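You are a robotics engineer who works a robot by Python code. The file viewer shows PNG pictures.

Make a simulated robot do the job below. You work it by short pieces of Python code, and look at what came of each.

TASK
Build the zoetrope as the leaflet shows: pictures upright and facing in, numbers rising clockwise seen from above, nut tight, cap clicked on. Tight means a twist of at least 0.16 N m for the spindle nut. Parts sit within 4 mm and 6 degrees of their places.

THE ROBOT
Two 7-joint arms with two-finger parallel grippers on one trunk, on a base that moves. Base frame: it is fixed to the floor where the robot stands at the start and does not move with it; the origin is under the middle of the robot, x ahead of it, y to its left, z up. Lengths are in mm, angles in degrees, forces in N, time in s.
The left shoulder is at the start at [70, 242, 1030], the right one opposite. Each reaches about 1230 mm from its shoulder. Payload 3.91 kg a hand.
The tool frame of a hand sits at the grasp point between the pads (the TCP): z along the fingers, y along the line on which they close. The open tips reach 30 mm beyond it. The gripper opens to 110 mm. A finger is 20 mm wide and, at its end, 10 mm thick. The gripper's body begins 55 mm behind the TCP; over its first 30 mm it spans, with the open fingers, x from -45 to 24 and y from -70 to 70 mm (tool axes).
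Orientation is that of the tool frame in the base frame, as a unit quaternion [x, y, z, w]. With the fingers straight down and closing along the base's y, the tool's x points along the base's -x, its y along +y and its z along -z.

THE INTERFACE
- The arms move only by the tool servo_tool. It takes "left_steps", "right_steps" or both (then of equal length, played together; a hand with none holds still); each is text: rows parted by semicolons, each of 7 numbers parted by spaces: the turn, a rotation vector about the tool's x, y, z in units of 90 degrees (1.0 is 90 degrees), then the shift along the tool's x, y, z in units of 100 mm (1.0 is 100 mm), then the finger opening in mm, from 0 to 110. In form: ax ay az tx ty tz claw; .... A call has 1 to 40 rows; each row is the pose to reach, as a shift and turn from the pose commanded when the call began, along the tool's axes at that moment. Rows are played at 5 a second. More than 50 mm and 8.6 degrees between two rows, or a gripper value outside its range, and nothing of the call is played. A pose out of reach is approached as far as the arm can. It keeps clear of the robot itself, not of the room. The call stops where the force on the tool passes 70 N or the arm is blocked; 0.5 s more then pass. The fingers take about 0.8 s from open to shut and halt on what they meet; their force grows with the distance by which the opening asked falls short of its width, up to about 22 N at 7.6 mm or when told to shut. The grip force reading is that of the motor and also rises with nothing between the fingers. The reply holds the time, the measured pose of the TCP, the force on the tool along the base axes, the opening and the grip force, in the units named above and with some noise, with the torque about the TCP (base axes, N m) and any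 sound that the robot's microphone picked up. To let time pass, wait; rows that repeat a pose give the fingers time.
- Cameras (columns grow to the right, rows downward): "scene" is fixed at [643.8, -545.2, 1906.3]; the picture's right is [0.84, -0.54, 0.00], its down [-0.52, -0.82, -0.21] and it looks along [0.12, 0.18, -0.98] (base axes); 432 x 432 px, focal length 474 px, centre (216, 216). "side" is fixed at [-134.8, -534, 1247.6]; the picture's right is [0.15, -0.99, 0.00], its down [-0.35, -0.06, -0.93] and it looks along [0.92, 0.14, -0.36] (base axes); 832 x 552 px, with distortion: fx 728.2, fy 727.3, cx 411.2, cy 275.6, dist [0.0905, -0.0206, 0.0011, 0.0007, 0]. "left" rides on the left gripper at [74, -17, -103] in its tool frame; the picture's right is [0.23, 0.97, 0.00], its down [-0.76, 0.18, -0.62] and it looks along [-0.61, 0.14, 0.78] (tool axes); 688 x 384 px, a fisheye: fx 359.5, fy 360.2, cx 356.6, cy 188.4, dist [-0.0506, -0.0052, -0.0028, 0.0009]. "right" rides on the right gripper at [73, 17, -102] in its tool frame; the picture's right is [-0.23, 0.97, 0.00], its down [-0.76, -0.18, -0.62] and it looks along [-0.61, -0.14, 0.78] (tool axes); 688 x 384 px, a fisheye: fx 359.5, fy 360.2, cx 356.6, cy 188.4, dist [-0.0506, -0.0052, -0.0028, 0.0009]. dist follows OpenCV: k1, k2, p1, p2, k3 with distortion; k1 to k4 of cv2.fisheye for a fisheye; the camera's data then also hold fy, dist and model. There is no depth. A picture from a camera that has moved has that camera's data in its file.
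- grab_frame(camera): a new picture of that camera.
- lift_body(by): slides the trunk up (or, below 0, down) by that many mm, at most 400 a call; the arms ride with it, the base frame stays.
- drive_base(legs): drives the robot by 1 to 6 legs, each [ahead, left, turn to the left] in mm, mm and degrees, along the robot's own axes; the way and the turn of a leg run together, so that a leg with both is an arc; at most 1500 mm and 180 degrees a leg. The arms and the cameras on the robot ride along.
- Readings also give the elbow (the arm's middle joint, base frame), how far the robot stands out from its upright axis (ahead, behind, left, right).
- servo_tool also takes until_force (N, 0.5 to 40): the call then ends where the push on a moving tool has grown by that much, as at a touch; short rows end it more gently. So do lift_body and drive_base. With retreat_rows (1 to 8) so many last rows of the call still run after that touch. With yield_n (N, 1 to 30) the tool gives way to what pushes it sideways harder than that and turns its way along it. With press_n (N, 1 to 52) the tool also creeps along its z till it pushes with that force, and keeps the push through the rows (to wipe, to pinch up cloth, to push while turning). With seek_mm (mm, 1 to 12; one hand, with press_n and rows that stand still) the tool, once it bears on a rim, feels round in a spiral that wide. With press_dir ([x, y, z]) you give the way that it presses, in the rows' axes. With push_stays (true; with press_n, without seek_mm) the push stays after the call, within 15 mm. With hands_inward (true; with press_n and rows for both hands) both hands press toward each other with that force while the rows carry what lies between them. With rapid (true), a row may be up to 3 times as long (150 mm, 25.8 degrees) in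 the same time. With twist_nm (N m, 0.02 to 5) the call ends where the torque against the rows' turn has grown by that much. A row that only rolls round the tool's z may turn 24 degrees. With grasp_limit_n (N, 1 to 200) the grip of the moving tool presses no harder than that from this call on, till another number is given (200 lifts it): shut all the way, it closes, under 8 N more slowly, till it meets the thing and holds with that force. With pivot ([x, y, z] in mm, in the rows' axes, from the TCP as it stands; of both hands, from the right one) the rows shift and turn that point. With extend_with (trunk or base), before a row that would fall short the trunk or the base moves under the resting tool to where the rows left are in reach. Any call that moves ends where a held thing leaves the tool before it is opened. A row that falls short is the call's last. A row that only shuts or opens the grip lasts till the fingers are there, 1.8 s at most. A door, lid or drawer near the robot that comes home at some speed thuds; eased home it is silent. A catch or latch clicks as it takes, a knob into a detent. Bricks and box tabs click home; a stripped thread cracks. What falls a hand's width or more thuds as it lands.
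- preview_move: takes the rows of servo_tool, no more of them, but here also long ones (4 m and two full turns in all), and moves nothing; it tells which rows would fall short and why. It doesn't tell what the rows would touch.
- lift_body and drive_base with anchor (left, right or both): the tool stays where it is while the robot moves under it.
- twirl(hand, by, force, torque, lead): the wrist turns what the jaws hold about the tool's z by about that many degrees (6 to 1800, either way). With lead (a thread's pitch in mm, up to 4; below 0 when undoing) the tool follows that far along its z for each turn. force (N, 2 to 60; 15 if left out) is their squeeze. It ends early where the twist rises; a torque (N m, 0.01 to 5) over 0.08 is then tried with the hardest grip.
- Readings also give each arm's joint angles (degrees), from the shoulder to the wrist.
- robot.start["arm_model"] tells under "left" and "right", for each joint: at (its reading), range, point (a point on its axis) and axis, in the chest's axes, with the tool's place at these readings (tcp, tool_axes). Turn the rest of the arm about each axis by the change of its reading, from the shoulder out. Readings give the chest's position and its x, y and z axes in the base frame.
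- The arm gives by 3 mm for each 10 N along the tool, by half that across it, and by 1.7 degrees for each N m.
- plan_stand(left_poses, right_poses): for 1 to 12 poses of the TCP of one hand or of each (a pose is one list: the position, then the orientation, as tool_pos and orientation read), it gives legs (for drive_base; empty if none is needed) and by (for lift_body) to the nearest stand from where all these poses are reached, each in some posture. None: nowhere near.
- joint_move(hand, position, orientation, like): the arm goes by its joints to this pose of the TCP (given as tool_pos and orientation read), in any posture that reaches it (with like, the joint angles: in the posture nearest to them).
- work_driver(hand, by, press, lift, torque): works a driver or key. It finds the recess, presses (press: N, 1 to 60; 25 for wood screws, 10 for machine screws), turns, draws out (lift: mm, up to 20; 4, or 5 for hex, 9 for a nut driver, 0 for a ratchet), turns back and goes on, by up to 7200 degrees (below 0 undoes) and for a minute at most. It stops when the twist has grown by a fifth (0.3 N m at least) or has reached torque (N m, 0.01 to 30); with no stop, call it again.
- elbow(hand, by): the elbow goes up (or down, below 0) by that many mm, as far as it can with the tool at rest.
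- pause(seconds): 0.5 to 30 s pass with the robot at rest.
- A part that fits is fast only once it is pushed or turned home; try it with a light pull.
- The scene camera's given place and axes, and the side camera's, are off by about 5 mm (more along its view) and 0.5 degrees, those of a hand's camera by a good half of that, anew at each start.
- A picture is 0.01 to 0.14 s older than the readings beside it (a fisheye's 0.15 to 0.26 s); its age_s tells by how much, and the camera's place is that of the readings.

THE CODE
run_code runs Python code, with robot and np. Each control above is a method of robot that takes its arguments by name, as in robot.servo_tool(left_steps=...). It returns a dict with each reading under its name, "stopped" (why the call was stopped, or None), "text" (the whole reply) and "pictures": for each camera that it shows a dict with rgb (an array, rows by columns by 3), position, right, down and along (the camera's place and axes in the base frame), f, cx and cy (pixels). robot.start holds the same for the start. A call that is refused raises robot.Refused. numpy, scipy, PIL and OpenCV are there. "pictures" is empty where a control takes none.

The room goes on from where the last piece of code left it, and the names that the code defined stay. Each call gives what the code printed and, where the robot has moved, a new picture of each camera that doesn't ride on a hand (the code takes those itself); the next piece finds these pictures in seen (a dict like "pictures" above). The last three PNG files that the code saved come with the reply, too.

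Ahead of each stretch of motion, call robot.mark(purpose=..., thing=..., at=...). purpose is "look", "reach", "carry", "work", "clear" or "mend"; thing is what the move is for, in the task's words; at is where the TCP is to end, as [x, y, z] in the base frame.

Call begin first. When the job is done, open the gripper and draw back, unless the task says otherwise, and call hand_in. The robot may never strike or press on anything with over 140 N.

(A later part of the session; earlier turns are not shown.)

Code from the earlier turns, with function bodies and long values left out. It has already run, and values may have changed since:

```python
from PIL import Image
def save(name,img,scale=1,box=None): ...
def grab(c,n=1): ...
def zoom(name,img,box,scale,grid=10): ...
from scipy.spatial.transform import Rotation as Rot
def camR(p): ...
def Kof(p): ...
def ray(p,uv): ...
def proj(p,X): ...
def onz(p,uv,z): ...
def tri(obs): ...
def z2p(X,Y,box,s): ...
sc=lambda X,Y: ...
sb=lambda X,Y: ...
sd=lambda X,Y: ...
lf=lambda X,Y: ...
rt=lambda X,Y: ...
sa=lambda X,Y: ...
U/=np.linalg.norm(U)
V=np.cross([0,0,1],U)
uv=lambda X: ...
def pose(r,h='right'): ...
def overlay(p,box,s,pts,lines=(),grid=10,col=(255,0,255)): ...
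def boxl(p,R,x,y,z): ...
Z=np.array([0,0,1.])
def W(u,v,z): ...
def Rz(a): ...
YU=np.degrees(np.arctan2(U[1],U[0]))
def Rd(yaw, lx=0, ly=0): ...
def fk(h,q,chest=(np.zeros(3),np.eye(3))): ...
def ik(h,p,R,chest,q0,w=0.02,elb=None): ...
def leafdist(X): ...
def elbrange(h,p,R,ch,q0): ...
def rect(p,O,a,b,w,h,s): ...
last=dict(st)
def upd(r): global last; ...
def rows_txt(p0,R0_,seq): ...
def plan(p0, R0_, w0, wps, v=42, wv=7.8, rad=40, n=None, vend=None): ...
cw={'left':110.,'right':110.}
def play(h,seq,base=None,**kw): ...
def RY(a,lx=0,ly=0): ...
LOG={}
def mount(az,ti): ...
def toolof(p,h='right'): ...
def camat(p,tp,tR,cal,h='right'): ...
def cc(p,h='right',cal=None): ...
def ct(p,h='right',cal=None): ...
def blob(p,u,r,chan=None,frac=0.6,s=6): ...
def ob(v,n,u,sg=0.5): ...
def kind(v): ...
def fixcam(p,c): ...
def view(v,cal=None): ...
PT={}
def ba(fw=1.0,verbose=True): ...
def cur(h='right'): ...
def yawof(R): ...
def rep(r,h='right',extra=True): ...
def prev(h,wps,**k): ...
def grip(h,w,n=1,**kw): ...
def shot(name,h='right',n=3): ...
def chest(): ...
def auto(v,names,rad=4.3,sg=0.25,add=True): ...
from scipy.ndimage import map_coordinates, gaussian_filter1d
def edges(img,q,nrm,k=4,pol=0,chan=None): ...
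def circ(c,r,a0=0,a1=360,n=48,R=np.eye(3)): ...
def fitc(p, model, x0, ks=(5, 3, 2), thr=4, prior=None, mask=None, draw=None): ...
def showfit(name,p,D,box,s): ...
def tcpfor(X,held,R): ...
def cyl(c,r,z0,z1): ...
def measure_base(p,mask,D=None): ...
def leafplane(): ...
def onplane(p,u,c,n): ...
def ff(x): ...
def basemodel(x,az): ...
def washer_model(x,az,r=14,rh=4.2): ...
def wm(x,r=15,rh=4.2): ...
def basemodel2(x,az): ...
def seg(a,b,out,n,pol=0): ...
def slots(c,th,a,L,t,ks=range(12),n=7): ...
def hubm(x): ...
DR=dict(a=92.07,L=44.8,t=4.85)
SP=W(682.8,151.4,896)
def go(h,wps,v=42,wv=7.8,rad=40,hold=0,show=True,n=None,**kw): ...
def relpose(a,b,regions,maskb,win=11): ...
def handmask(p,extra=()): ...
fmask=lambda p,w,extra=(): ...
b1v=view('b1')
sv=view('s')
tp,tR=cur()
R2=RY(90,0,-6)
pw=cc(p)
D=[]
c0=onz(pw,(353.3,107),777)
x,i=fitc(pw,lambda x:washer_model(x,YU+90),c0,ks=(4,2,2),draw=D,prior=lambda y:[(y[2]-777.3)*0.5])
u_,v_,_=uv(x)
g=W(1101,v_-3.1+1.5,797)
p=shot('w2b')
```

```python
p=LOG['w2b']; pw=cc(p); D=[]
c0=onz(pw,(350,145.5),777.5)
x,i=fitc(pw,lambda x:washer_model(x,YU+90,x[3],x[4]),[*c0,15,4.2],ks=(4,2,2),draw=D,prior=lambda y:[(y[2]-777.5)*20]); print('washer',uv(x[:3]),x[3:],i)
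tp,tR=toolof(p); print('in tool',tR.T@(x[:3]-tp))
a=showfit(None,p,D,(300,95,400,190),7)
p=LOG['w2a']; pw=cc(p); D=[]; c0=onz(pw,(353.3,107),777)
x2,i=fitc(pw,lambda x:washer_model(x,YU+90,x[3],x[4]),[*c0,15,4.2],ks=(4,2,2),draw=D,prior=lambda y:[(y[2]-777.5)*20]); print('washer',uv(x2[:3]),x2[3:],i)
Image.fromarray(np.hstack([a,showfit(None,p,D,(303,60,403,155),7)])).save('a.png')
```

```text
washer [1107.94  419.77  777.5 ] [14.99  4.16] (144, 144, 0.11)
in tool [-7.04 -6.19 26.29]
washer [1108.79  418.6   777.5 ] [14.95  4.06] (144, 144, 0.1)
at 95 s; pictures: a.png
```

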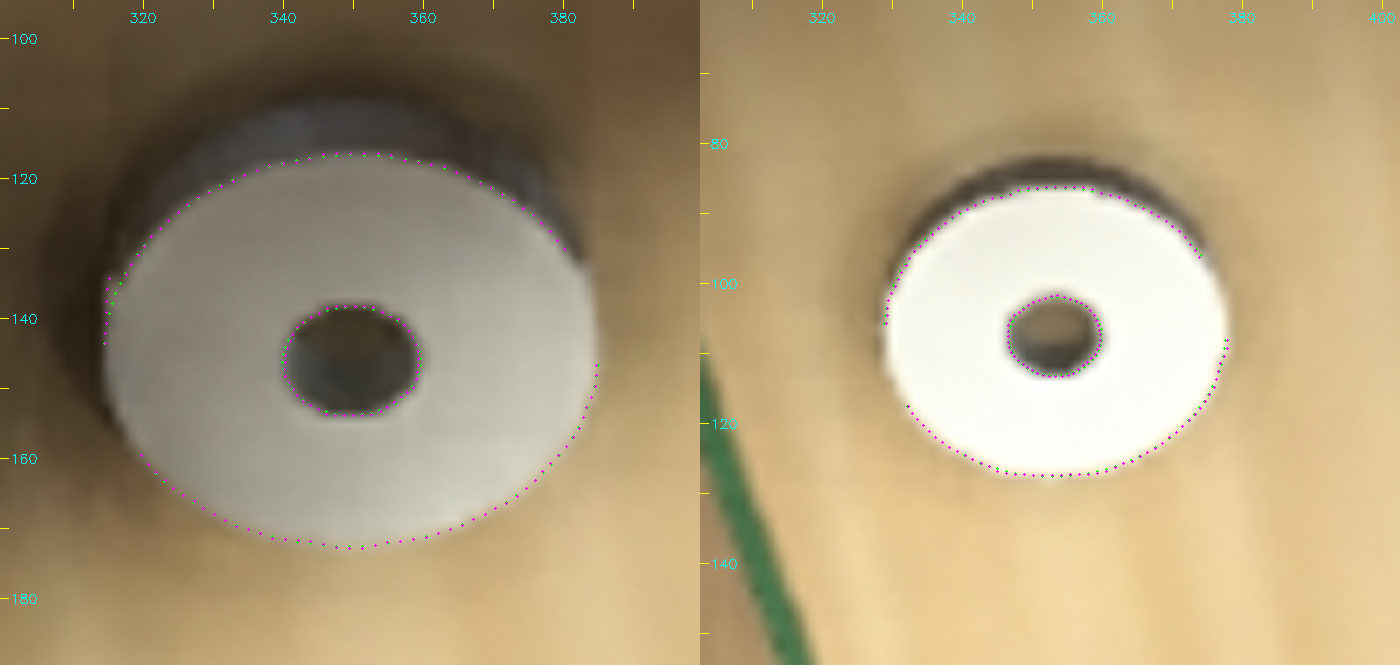

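```python
def washer_model(x,az,r=15,rh=4.2,R=np.eye(3)): return [circ(x[:3],r,az-75,az+75,R=R),circ(x[:3],r,az+110,az+250,R=R),circ(x[:3],rh,R=R)]
tp,tR=cur()
r=go('right',[(tp+V*4+Z*1.5,tR,64),(tp+V*8+Z*0.6,tR,64)],v=5,rad=2)
r=grip('right',0)
p=shot('w2c'); D=[]; tp,tR=toolof(p)
Rw=tR.T@np.diag([1,1,1.]); Rw=Rot.from_euler('y',6,degrees=True).as_matrix()
print('vertical in tool',tR.T@-Z,Rw[:,2])
pt=ct(p); c0=onz(pt,blob(p,proj(pt,[1,0,25.5]),9),25.5)
x,i=fitc(pt,lambda x:washer_model(x,10,R=Rw),c0,ks=(4,2,2),thr=2,draw=D,mask=fmask(p,33)); print('washer',x,i)
showfit('a.png',p,D,(280,70,440,190),6)
```

```text
t=96.5 right uvz=[1101.51  415.82  804.23] yaw=89.94 zax=[-0.1  6. ] w=63.4 g=0.0 F=[ 0.5 -0.6 -0.9] T=[0.0, -0.01, 0.0] stop=None
   q [ 64.   9. -80.  50.  68. -72. -25.] elbow [ 869.  -40. 1122.] chest z 1354.0
t=97.5 right uvz=[1099.88  417.19  804.82] yaw=89.94 zax=[0.26 6.26] w=28.5 g=21.8 F=[-0.1  0.2 -0.1] T=[0.02, -0.02, 0.01] stop=None
vertical in tool [0.11 0.   0.99] [0.1  0.   0.99]
washer [ 0.71  0.02 27.57] (126, 144, 0.11)
at 98 s; pictures: scene, side, a.png
```

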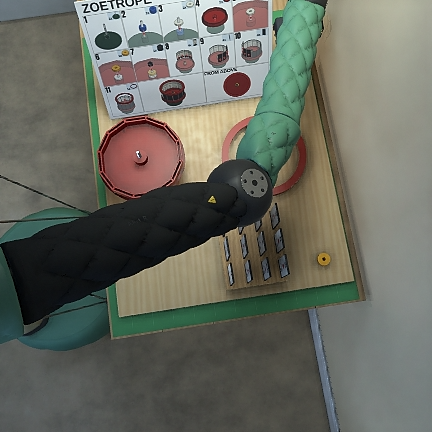

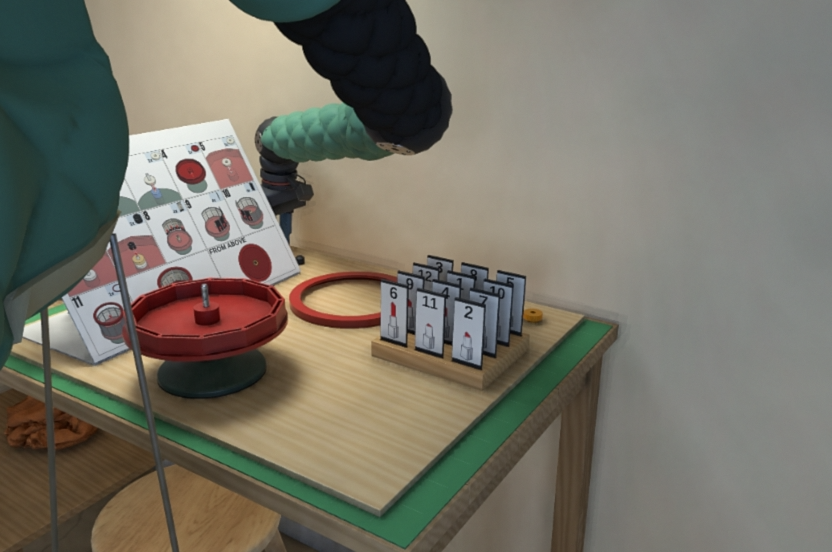

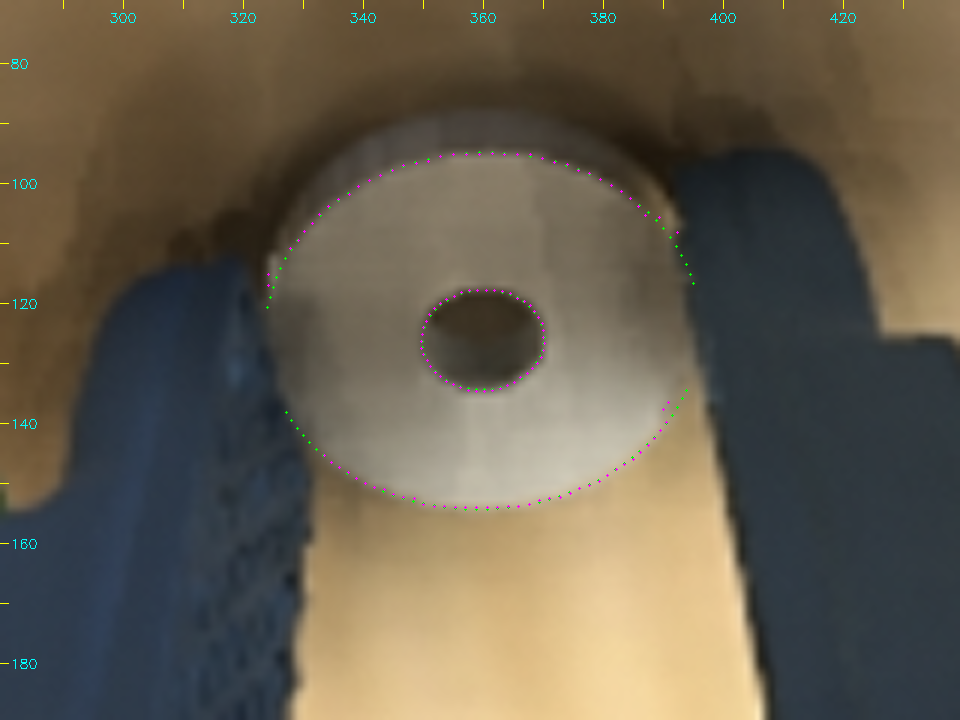

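```python
hw_top=x.copy(); held=x+Rw[:,2]*6
R=RY(90,0,-6.1); tg=tcpfor(SP+Z*5,held,R)
robot.mark(purpose='carry',thing='second white washer onto the spindle',at=[tg[0],tg[1],898])
r=go('right',[(W(1099,405,850),R,0),(W(1090,260,930),R,0),(np.r_[tg[:2],960],R,0),(tg,R,0)],rad=45,hold=3)
p=shot('u1'); D=[]
x,i=fitc(ct(p),lambda x:washer_model(x,10,R=Rw),hw_top,ks=(3,2,2),thr=2,draw=D,mask=fmask(p,32)); print('washer',x,i); held=x+Rw[:,2]*6
m=fmask(p,29,[cyl(held,17,23,35)])
def fitdrum(p,m,D=None,c0=None,th0=None,ks=(5,3,2,2),skip=(),search=True):
    pw=cc(p); c0=DC if c0 is None else c0; th0=TH if th0 is None else th0
    kk=[k for k in range(12) if k not in skip]
    if search:
        best=None; g=p['rgb'][...,0].astype(np.float32)
        for th in th0+np.arange(-15,15,0.5):
            an=np.radians(th+30*np.array(kk)); e=np.c_[np.cos(an),np.sin(an),0*an]; s=np.c_[-e[:,1],e[:,0],0*an]; sc_=[]
            for t in np.linspace(-20,20,9):
                qs=[proj(pw,c0+e*(DR['a']+o)+s*t) for o in(0,-3.7,3.7)]
                ok=np.ones(len(kk),bool)
                for q in qs: ok&=(q[:,0]>2)&(q[:,0]<685)&(q[:,1]>2)&(q[:,1]<381); ok&=m[q[:,1].clip(0,383).astype(int),q[:,0].clip(0,687).astype(int)]>0
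                v=[map_coordinates(g,[q[:,1],q[:,0]],order=1,mode='nearest') for q in qs]
                sc_+=list((np.log(v[1]+10)+np.log(v[2]+10)-2*np.log(v[0]+10))[ok])
            if sc_ and (best is None or np.mean(sc_)>best[0]): best=(np.mean(sc_),th)
        th0=best[1]
    y,i=fitc(pw,lambda y:slots(y[:3],y[3],DR['a'],DR['L'],DR['t'],kk),[*c0,th0],ks=ks,thr=3,mask=m,draw=D,prior=lambda y:(y[:3]-c0)*0.1)
    return y,i
DC=W(682.8,151.4,867.5); TH=YU
y,i=fitdrum(p,m,D); tp,tR=toolof(p); hw=tp+tR@held; print('drum',uv(y[:3]),y[3]-YU,i,'held',uv(hw))
TH=y[3]
z,i=fitc(cc(p),lambda x:[circ(np.r_[x[:2],y[2]-2],16,YU+200,YU+340)],y[:2],ks=(3,2),thr=2,mask=m,draw=D); print('hub',uv(np.r_[z,0]),i)
showfit('a.png',p,D,(120,0,600,280),3)
```

```text
t=102.4 right uvz=[684.67 148.12 934.89] yaw=89.95 zax=[-0.32  5.74] w=28.5 g=21.6 F=[-0.7 -0.5  0.5] T=[0.01, 0.0, -0.01] stop=None
   q [ 54.  40. -84. 134.  55. -90.  24.] elbow [ 856. -343. 1101.] chest z 1353.2
washer [ 0.82  0.07 27.24] (126, 144, 0.11)
drum [682.23 152.23 867.99] -0.7094830949646393 (110, 216, 0.16) held [684.42 150.01 901.7 ]
hub [682.29 152.21   0.  ] (43, 48, 0.08)
at 102 s; pictures: scene, side, a.png
```

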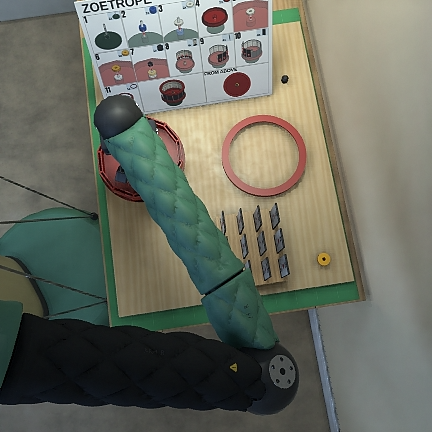

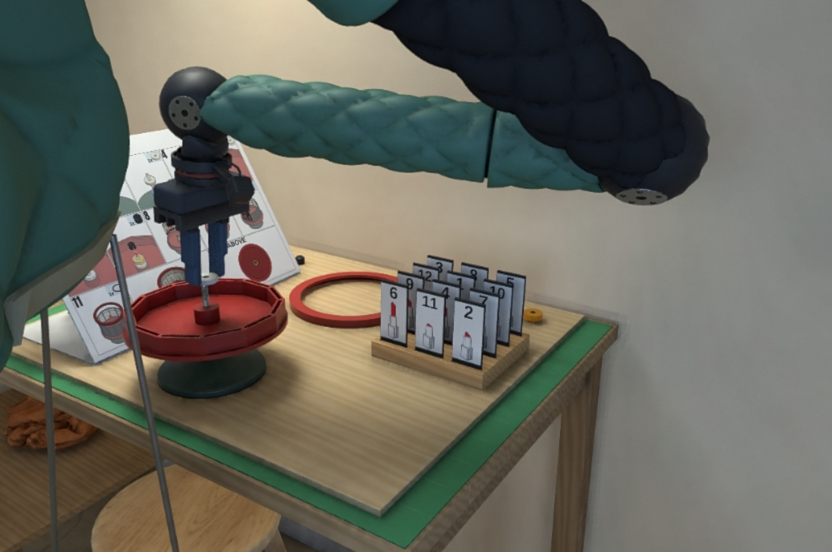

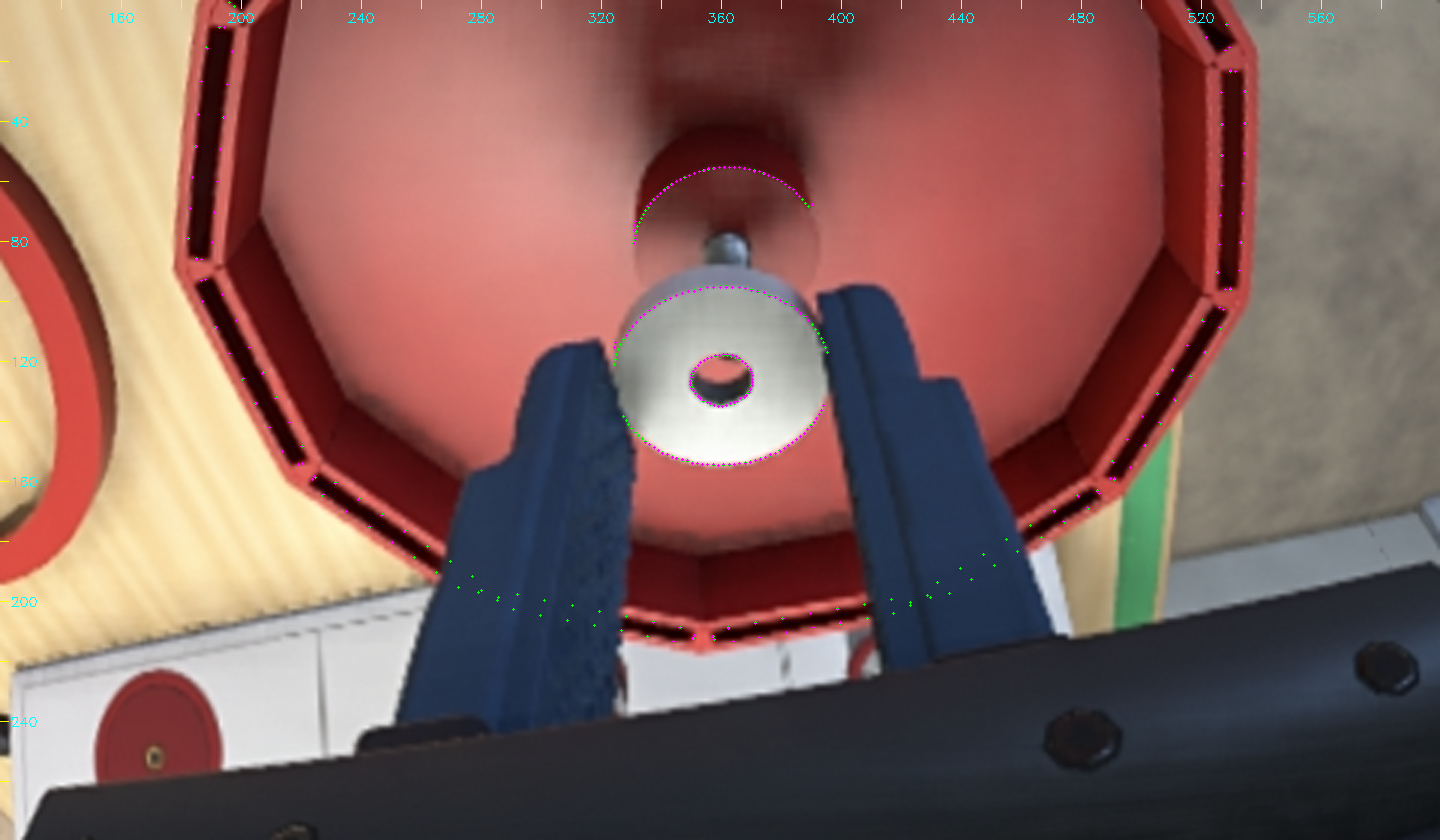

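```python
def lineup(name,held,m,bias=np.zeros(3)):
    p=shot(name); y,i=fitdrum(p,m,None); tp,tR=toolof(p); hw=tp+tR@held
    off=np.r_[(y[:3]-hw)[:2],0]+bias; h=hw[2]-y[2]
    print('drum',uv(y[:3]),round(y[3]-YU,2),i,'offset',uv(off)[:2],'height over slot tops',round(h,2)); return off,h,y
tp,tR=cur(); off=W(-2.15,2.2,0)
r=go('right',[(tp+off-Z*3,tR,0)],v=3,hold=2)
off,h,y=lineup('u2',held,m)
if np.linalg.norm(off)<1.5:
    tp,tR=cur()
    r=go('right',[(tp+off-Z*0.3,tR,0),(tp+off-Z*(h+2+4),tR,0)],v=3.5,rad=0.5,until_force=6,yield_n=2,hold=1)
    off,h,y=lineup('u3',held,m)
    zoom('a.png',LOG['u3']['rgb'],(280,40,440,200),5)
```

```text
t=103.5 right uvz=[682.43 151.78 932.4 ] yaw=89.94 zax=[-0.29  5.81] w=28.5 g=21.5 F=[-0.8 -0.2  0.1] T=[0.0, 0.0, -0.03] stop=None
   q [ 54.  40. -85. 133.  55. -90.  24.] elbow [ 854. -340. 1098.] chest z 1353.2
drum [681.53 152.62 868.51] -0.74 (108, 216, 0.19) offset [-0.67 -1.09] height over slot tops 30.7
t=106.3 right uvz=[681.94 149.7  903.24] yaw=89.98 zax=[-0.4   5.72] w=28.8 g=21.7 F=[-2.2 -1.1  0.7] T=[-0.03, 0.08, 0.0] stop=stopped in row 12 (right hand): the force on the tool changed by as much as was asked; the commanded pose now lies on the row's line, as far along as the tool got
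   q [ 52.  40. -86. 131.  52. -88.  23.] elbow [ 848. -345. 1088.] chest z 1353.1
    ["stopped in row 12 (right hand): the force on the tool changed by as much as was asked; the commanded pose now lies on the row's line, as far along as the tool got"]
drum [681.67 151.66 869.39] -0.77 (98, 216, 0.2) offset [0.02 0.08] height over slot tops 0.67
at 106 s; pictures: scene, side, a.png
```

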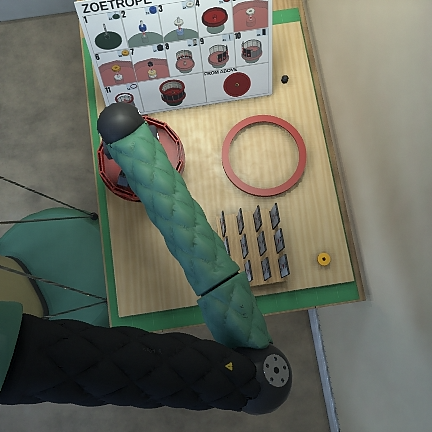

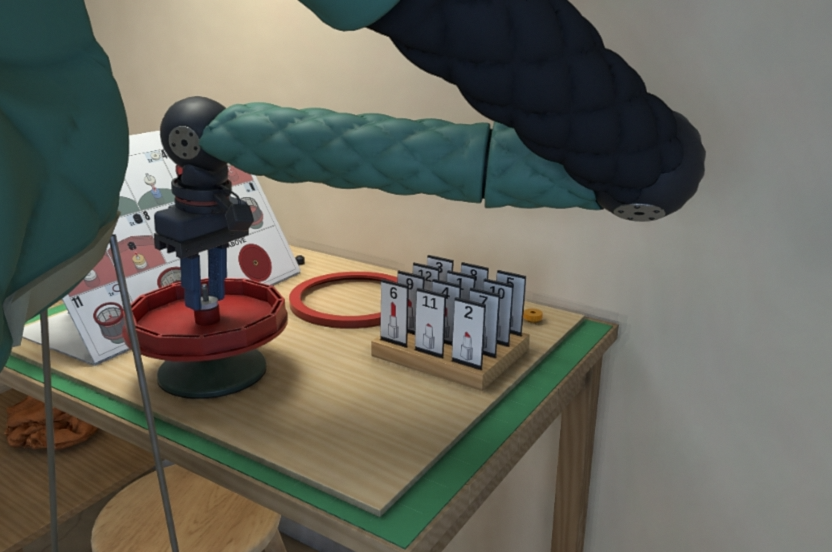

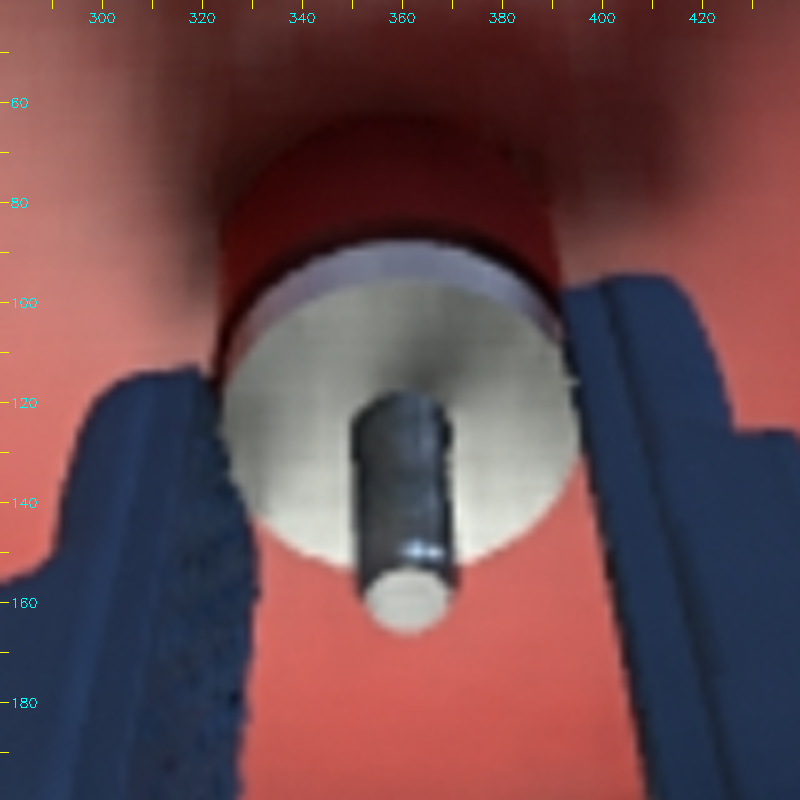

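```python
tp,tR=cur(); off=W(-0.5,-0.2,0)
r=go('right',[(tp+off+Z*0.4,tR,0),(tp+off-Z*6,tR,0)],v=1.5,rad=0.3,until_force=7,hold=1)
off,h,y=lineup('u4',held,m)
zoom('a.png',LOG['u4']['rgb'],(280,40,440,200),4)
```

```text
t=108.1 right uvz=[682.18 149.52 900.65] yaw=89.88 zax=[-0.21  5.63] w=28.8 g=21.8 F=[ 1.8 -1.5  0. ] T=[-0.03, -0.03, -0.02] stop=stopped in row 6 (right hand): the force on the tool changed by as much as was asked; the commanded pose now lies on the row's line, as far along as the tool got
   q [ 52.  40. -86. 131.  52. -88.  23.] elbow [ 844. -346. 1085.] chest z 1353.1
    ["stopped in row 6 (right hand): the force on the tool changed by as much as was asked; the commanded pose now lies on the row's line, as far along as the tool got"]
drum [682.03 151.55 868.91] -0.77 (98, 216, 0.16) offset [0.04 0.21] height over slot tops -1.45
at 108 s; pictures: scene, side, a.png
```

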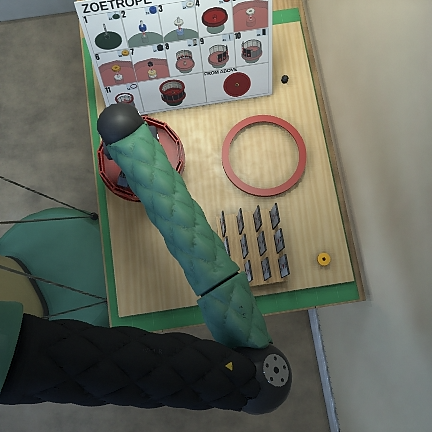

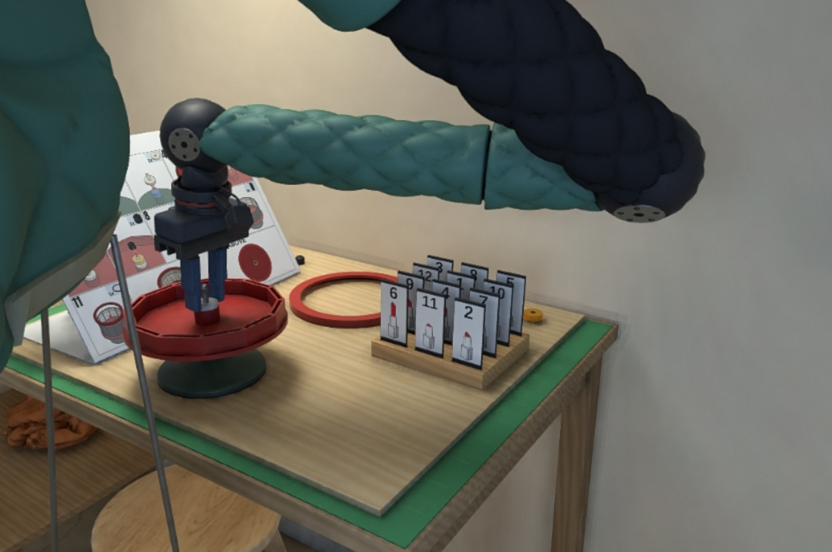

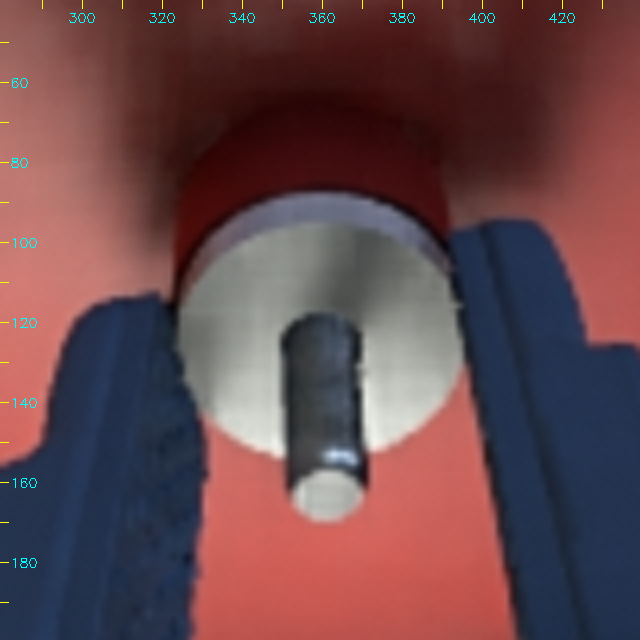

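```python
tp,tR=cur()
robot.mark(purpose='clear',thing='second white washer',at=list(tp+Z*55))
r=grip('right',50)
g=PT['nut'].copy(); g[2]=803
robot.mark(purpose='reach',thing='spindle nut',at=list(g))
R=RY(90)
r=go('right',[(np.r_[tp[:2],965],tR,50),(np.r_[g[:2],955],R,50),(g+Z*28,R,50)],rad=45,hold=2)
p=shot('n1'); pw=cc(p); D=[]
c0=onz(pw,blob(p,proj(pw,np.r_[g[:2],782]),8),782)
x,i=fitc(pw,lambda x:washer_model(x,YU+90,x[3],x[4])+[circ(x[:3]-Z*x[5],x[3],YU+220,YU+330)],[*c0,15,4,10],ks=(4,2,2),draw=D,prior=lambda y:[(y[2]-782)*20],mask=fmask(p,50)); print('nut',uv(x[:3]),x[3:],i)
showfit('a.png',p,D,(280,40,440,170),7)
zoom('b.png',LOG['s7']['rgb'],(335,145,385,235),10)
```

```text
t=108.9 right uvz=[681.79 150.06 900.7 ] yaw=89.87 zax=[-0.13  5.65] w=50.4 g=0.1 F=[-0.4  0.1 -0.2] T=[0.03, -0.01, 0.01] stop=None
t=113.8 right uvz=[1076.71 -139.52  828.79] yaw=90.15 zax=[-0.31  0.45] w=50.4 g=0.0 F=[-0.3 -0.7  0.1] T=[0.01, 0.01, 0.0] stop=None
   q [ 54.  63. -79.  96.  71. -70. -31.] elbow [ 797. -526. 1195.] chest z 1356.0
nut [1073.28 -139.53  782.  ] [15.2   4.19  8.46] (183, 192, 0.15)
at 114 s; pictures: scene, side, a.png, b.png
```

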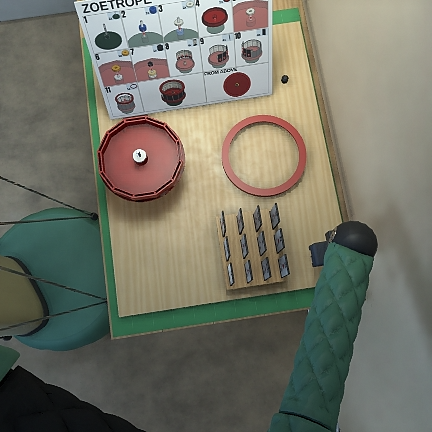

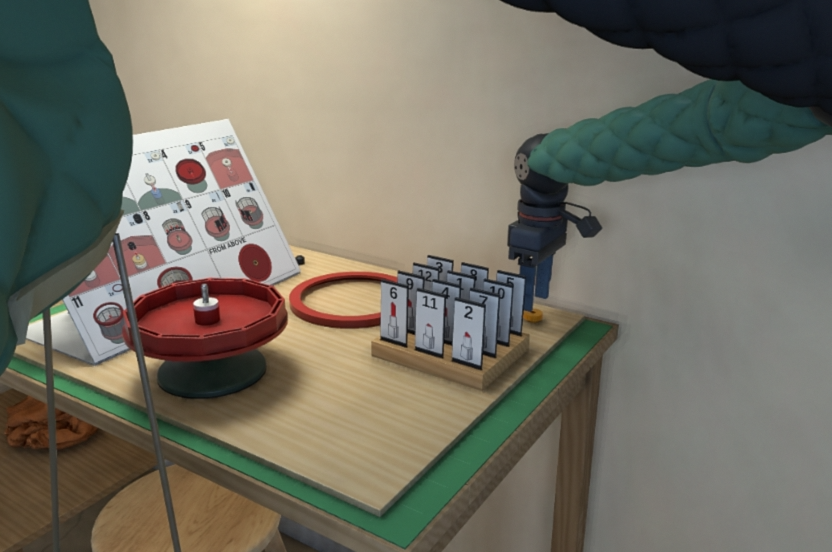

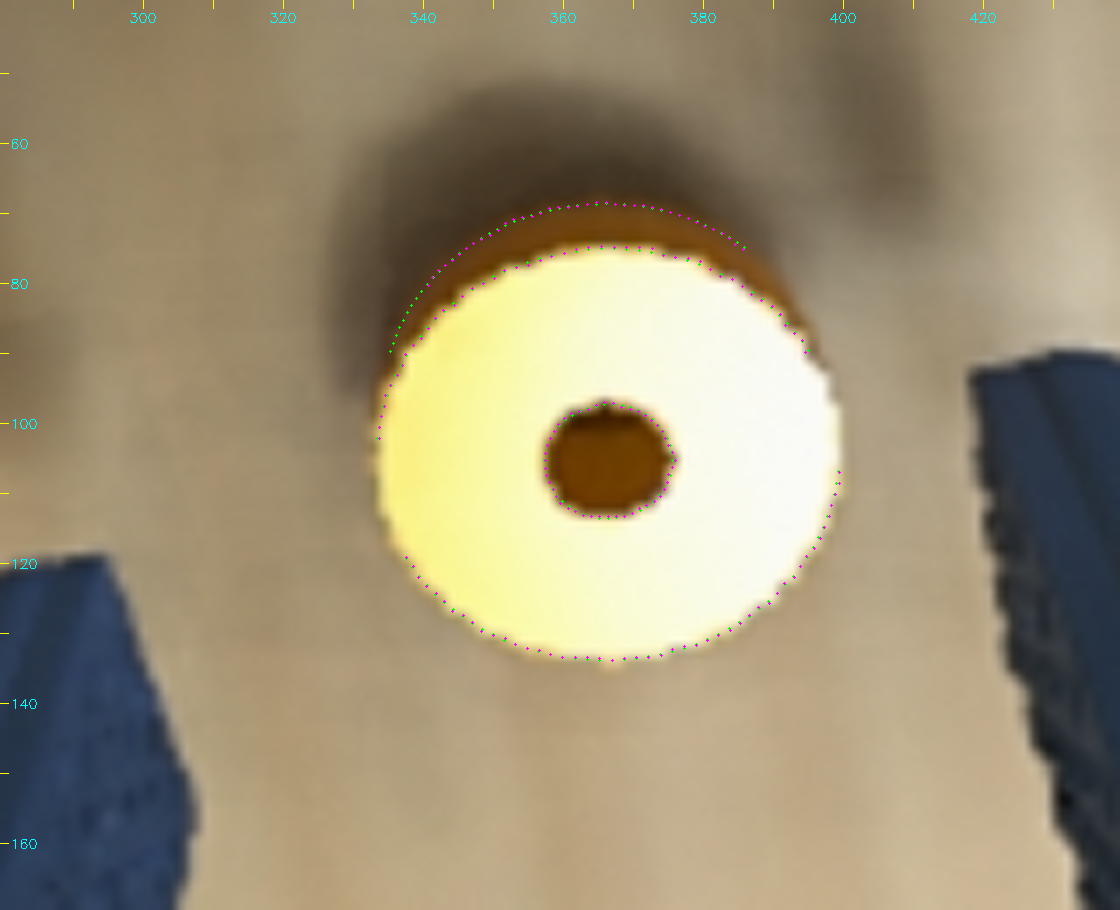

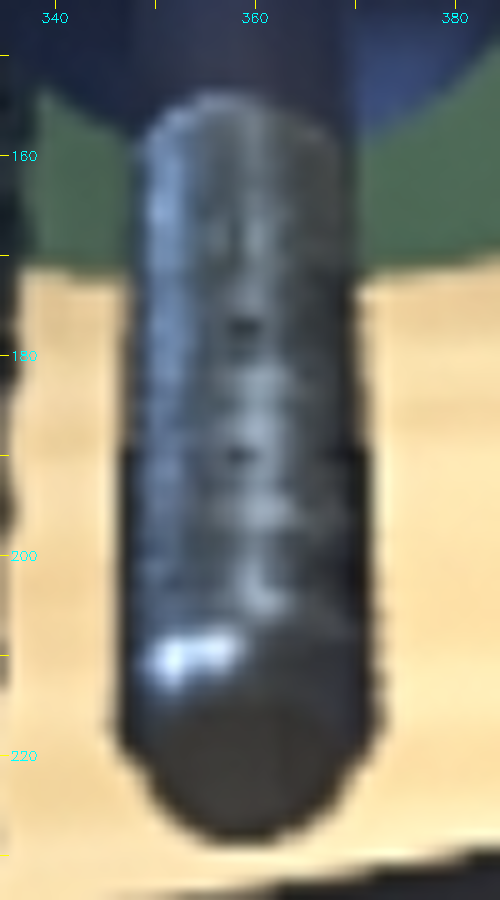

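```python
g=W(1073.3,-140.3,805); R=RY(90)
r=go('right',[(g,R,50)],v=12,hold=1)
r=grip('right',0)
p=shot('n2'); pt=ct(p); D=[]
c0=onz(pt,blob(p,proj(pt,[0,0,21]),10),21)
x,i=fitc(pt,lambda x:washer_model(x,10,15,x[3])+[circ(x[:3]+Z*x[4],15,-40,65)],[*c0,4.2,11],ks=(4,2,2),thr=2,draw=D,mask=fmask(p,33)); print('nut',x,i); nx=x
a=showfit(None,p,D,(300,70,420,190),6)
held=np.r_[x[:2],x[2]+12]; tg=tcpfor(SP+Z*5,held,R); tp,tR=cur()
robot.mark(purpose='carry',thing='spindle nut onto the spindle',at=list(tg-Z*5))
r=go('right',[(np.r_[tp[:2],962],R,0),(np.r_[tg[:2],962],R,0),(tg,R,0)],rad=45,hold=3)
m=fmask(p,29,[cyl(held,17,18,35)])
off,h,y=lineup('n3',held,m); p=LOG['n3']; D=[]
x,i=fitc(ct(p),lambda x:washer_model(x,10,15,x[3])+[circ(x[:3]+Z*x[4],15,-40,65)],nx,ks=(3,2,2),thr=2,draw=D,mask=fmask(p,33)); print('nut',x,i)
Image.fromarray(np.hstack([a,showfit(None,p,D,(300,70,420,190),6)])).save('a.png')
```

```text
t=115.0 right uvz=[1072.55 -140.3   804.8 ] yaw=90.27 zax=[ 0.12 -0.11] w=50.4 g=0.1 F=[ 0.3 -0.4  0.7] T=[0.03, 0.06, -0.02] stop=None
   q [ 53.  62. -79.  95.  70. -69. -31.] elbow [ 797. -522. 1187.] chest z 1356.0
t=116.0 right uvz=[1072.13 -140.68  805.91] yaw=89.79 zax=[ 0.2 -0.2] w=28.6 g=22.0 F=[0.3 0.  1.7] T=[-0.01, 0.02, 0.0] stop=None
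nut [ 0.84 -0.11 21.54  4.22  8.73] (175, 192, 0.14)
t=121.0 right uvz=[681.52 151.39 931.73] yaw=90.22 zax=[-0.01  0.03] w=28.6 g=21.9 F=[-1.   0.3  0.3] T=[0.02, -0.03, -0.04] stop=None
   q [ 55.  37. -85. 132.  58. -96.  25.] elbow [ 862. -320. 1100.] chest z 1354.2
drum [682.51 151.74 867.02] -0.69 (105, 216, 0.16) offset [0.88 1.17] height over slot tops 31.17
nut [ 0.83 -0.11 21.48  4.19  8.5 ] (169, 192, 0.15)
at 121 s; pictures: scene, side, a.png
```

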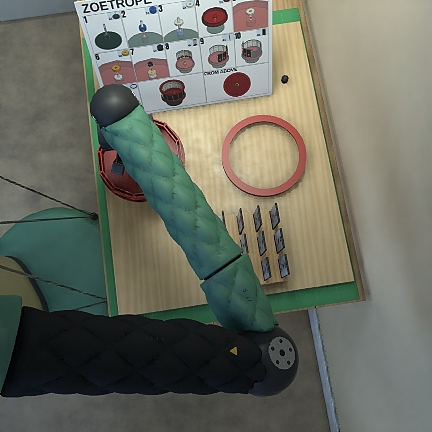

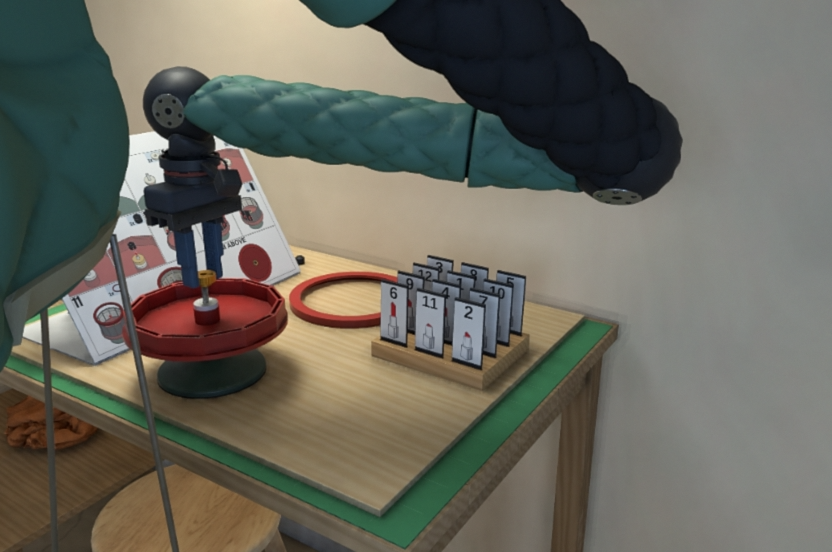

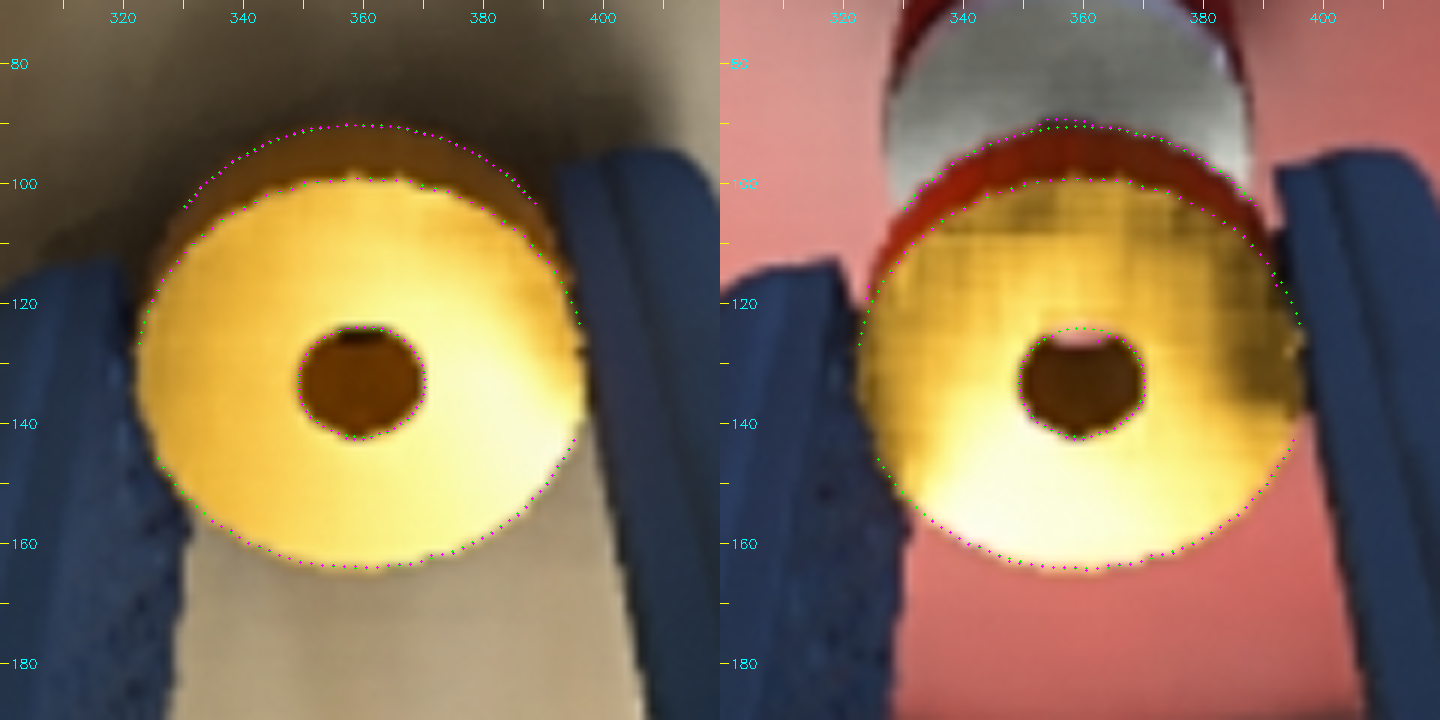

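```python
pt=ct(LOG['n3']); e=np.r_[(nx[:2]-pt['position'][:2]),0]; e/=np.linalg.norm(e)
for hgt in (10,12,14,16): print(hgt,proj(pt,nx[:3]+e*4.2+Z*hgt))
zoom('a.png',grab('side',8)['rgb'],(175,255,240,330),12,10)
```

```text
10 [359.66 130.11]
12 [359.62 127.85]
14 [359.57 125.64]
16 [359.53 123.48]
at 121 s; pictures: a.png
```

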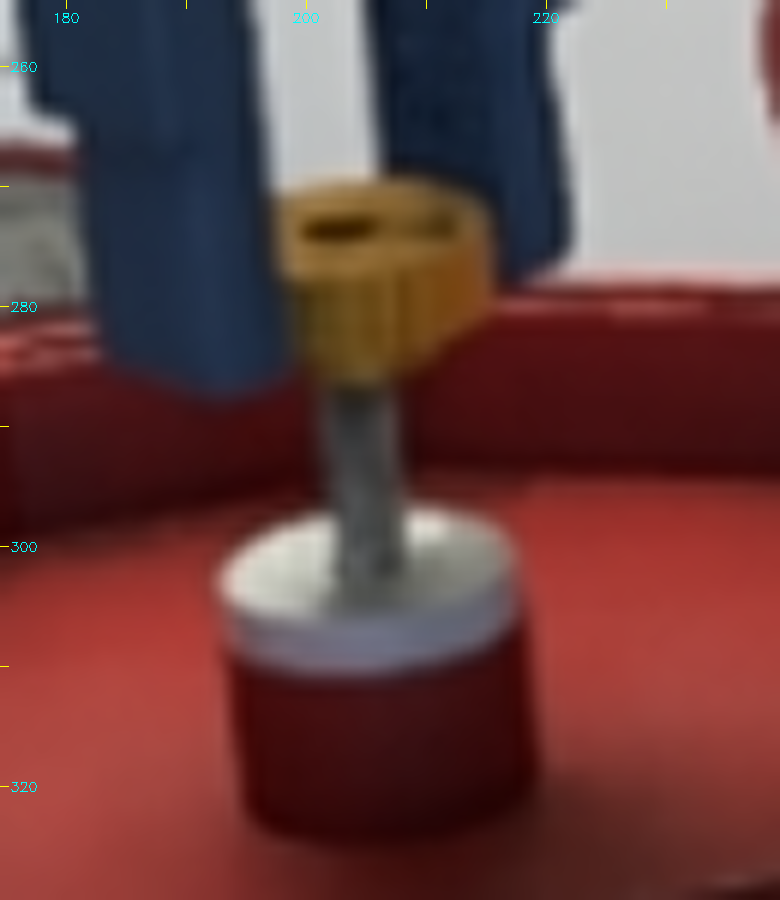

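```python
tp,tR=cur()
r=go('right',[(tp+off-Z*0.7,tR,0)],v=2,hold=2)
off,h,y=lineup('n4',held,m)
if np.linalg.norm(off)<1.5:
    tp,tR=cur()
    r=go('right',[(tp+off-Z*0.2,tR,0),(tp+off-U*0.4-Z*28,tR,0)],v=2,rad=0.5,until_force=6,hold=1)
    off,h,y=lineup('n5',held,m)
    zoom('a.png',LOG['n5']['rgb'],(280,40,440,200),5)
```

```text
t=121.9 right uvz=[683.1  153.65 930.95] yaw=90.25 zax=[ 0.01 -0.2 ] w=28.6 g=22.1 F=[-0.4 -0.4 -0.3] T=[0.0, 0.02, 0.0] stop=None
   q [ 55.  37. -85. 132.  58. -96.  25.] elbow [ 861. -318. 1095.] chest z 1354.2
drum [682.82 152.82 867.03] -0.67 (105, 216, 0.17) offset [-0.41  0.12] height over slot tops 30.38
t=125.0 right uvz=[682.52 153.15 914.84] yaw=90.16 zax=[-0.08 -0.03] w=28.7 g=21.7 F=[-2.1 -0.2 -2.1] T=[0.02, 0.01, -0.02] stop=stopped in row 13 (right hand): the force on the tool changed by as much as was asked; the commanded pose now lies on the row's line, as far along as the tool got
   q [ 54.  37. -86. 130.  56. -94.  24.] elbow [ 858. -319. 1088.] chest z 1354.2
    ["stopped in row 13 (right hand): the force on the tool changed by as much as was asked; the commanded pose now lies on the row's line, as far along as the tool got"]
drum [682.29 152.41 869.43] -0.76 (96, 216, 0.12) offset [-0.3   0.12] height over slot tops 11.87
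at 125 s; pictures: scene, side, a.png
```

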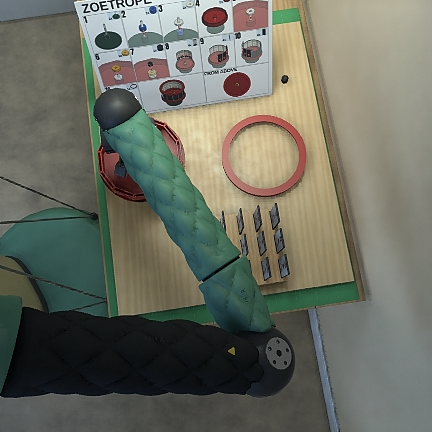

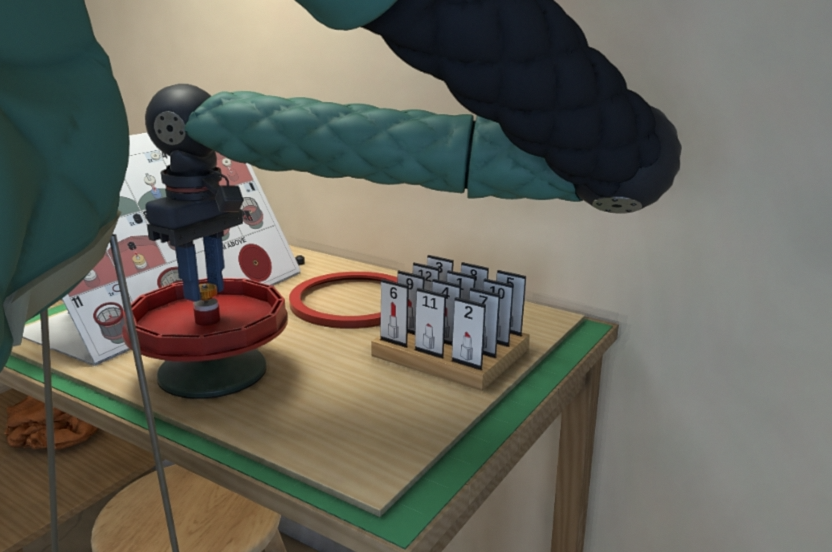

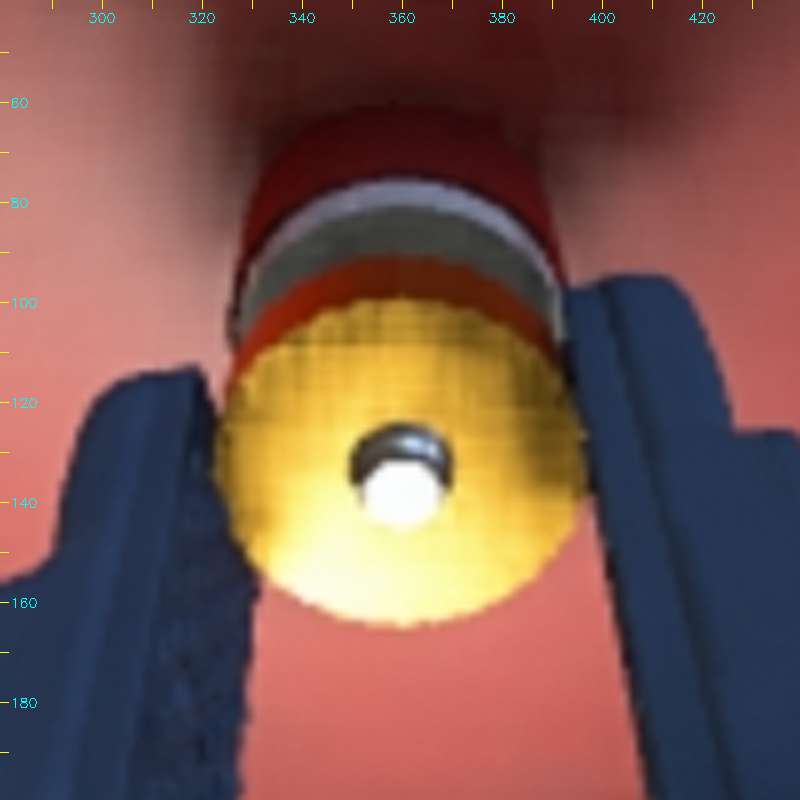

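```python
tp,tR=cur()
robot.mark(purpose='work',thing='spindle nut (screw it down)',at=list(tp-Z*7.5))
r=upd(robot.twirl(hand='right',by=360,force=15,torque=0.24,lead=1.5)); cw['right']=r['right_width']; rep(r)
def nutstate(name):
    p=shot(name); w=last['right_width']; m=fmask(p,w,[cyl([0,0],18,15,40)]); D=[]
    y,i=fitdrum(p,m,D); pw=cc(p); tp,tR=toolof(p); az=yawof(tR)+YU
    best=None
    for z0 in (16,19,22,25):
        x,j=fitc(pw,lambda x:[circ(x,15,az-60,az+40),circ(x,15,az+125,az+250)],y[:3]+Z*z0,ks=(3,2,2),thr=3,prior=lambda q:(q[:2]-y[:2])*3)
        if best is None or j[2]*j[1]/j[0]<best[0]: best=(j[2]*j[1]/j[0],x,j,fitc.last)
    x=best[1]; D.append(best[3])
    print('drum',uv(y[:3]),round(y[3]-YU,2),i,'nut top over slot tops',round(x[2]-y[2],2),best[2],'nut in tool',tR.T@(x-tp))
    return p,D,y
p,D,y=nutstate('n6'); TH=y[3]; showfit('a.png',p,D,(150,0,570,260),3)
```

```text
t=150.8 right uvz=[682.82 150.93 915.45] yaw=89.77 zax=[0.18 0.31] w=44.2 g=0.0 F=[ 1.6 -0.1 -0.3] T=[-0.03, 0.02, 0.01] stop=None
   q [ 47.  37. -79. 131.  53. -99.  21.] elbow [ 827. -328. 1050.] chest z 1354.1
    ['fingers rolled: 360.0', 'strokes: 4']
drum [682.33 151.93 869.48] -0.74 (86, 216, 0.13) nut top over slot tops 22.7 (96, 96, 0.17) nut in tool [-0.87  0.35 23.27]
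at 151 s; pictures: scene, side, a.png
```

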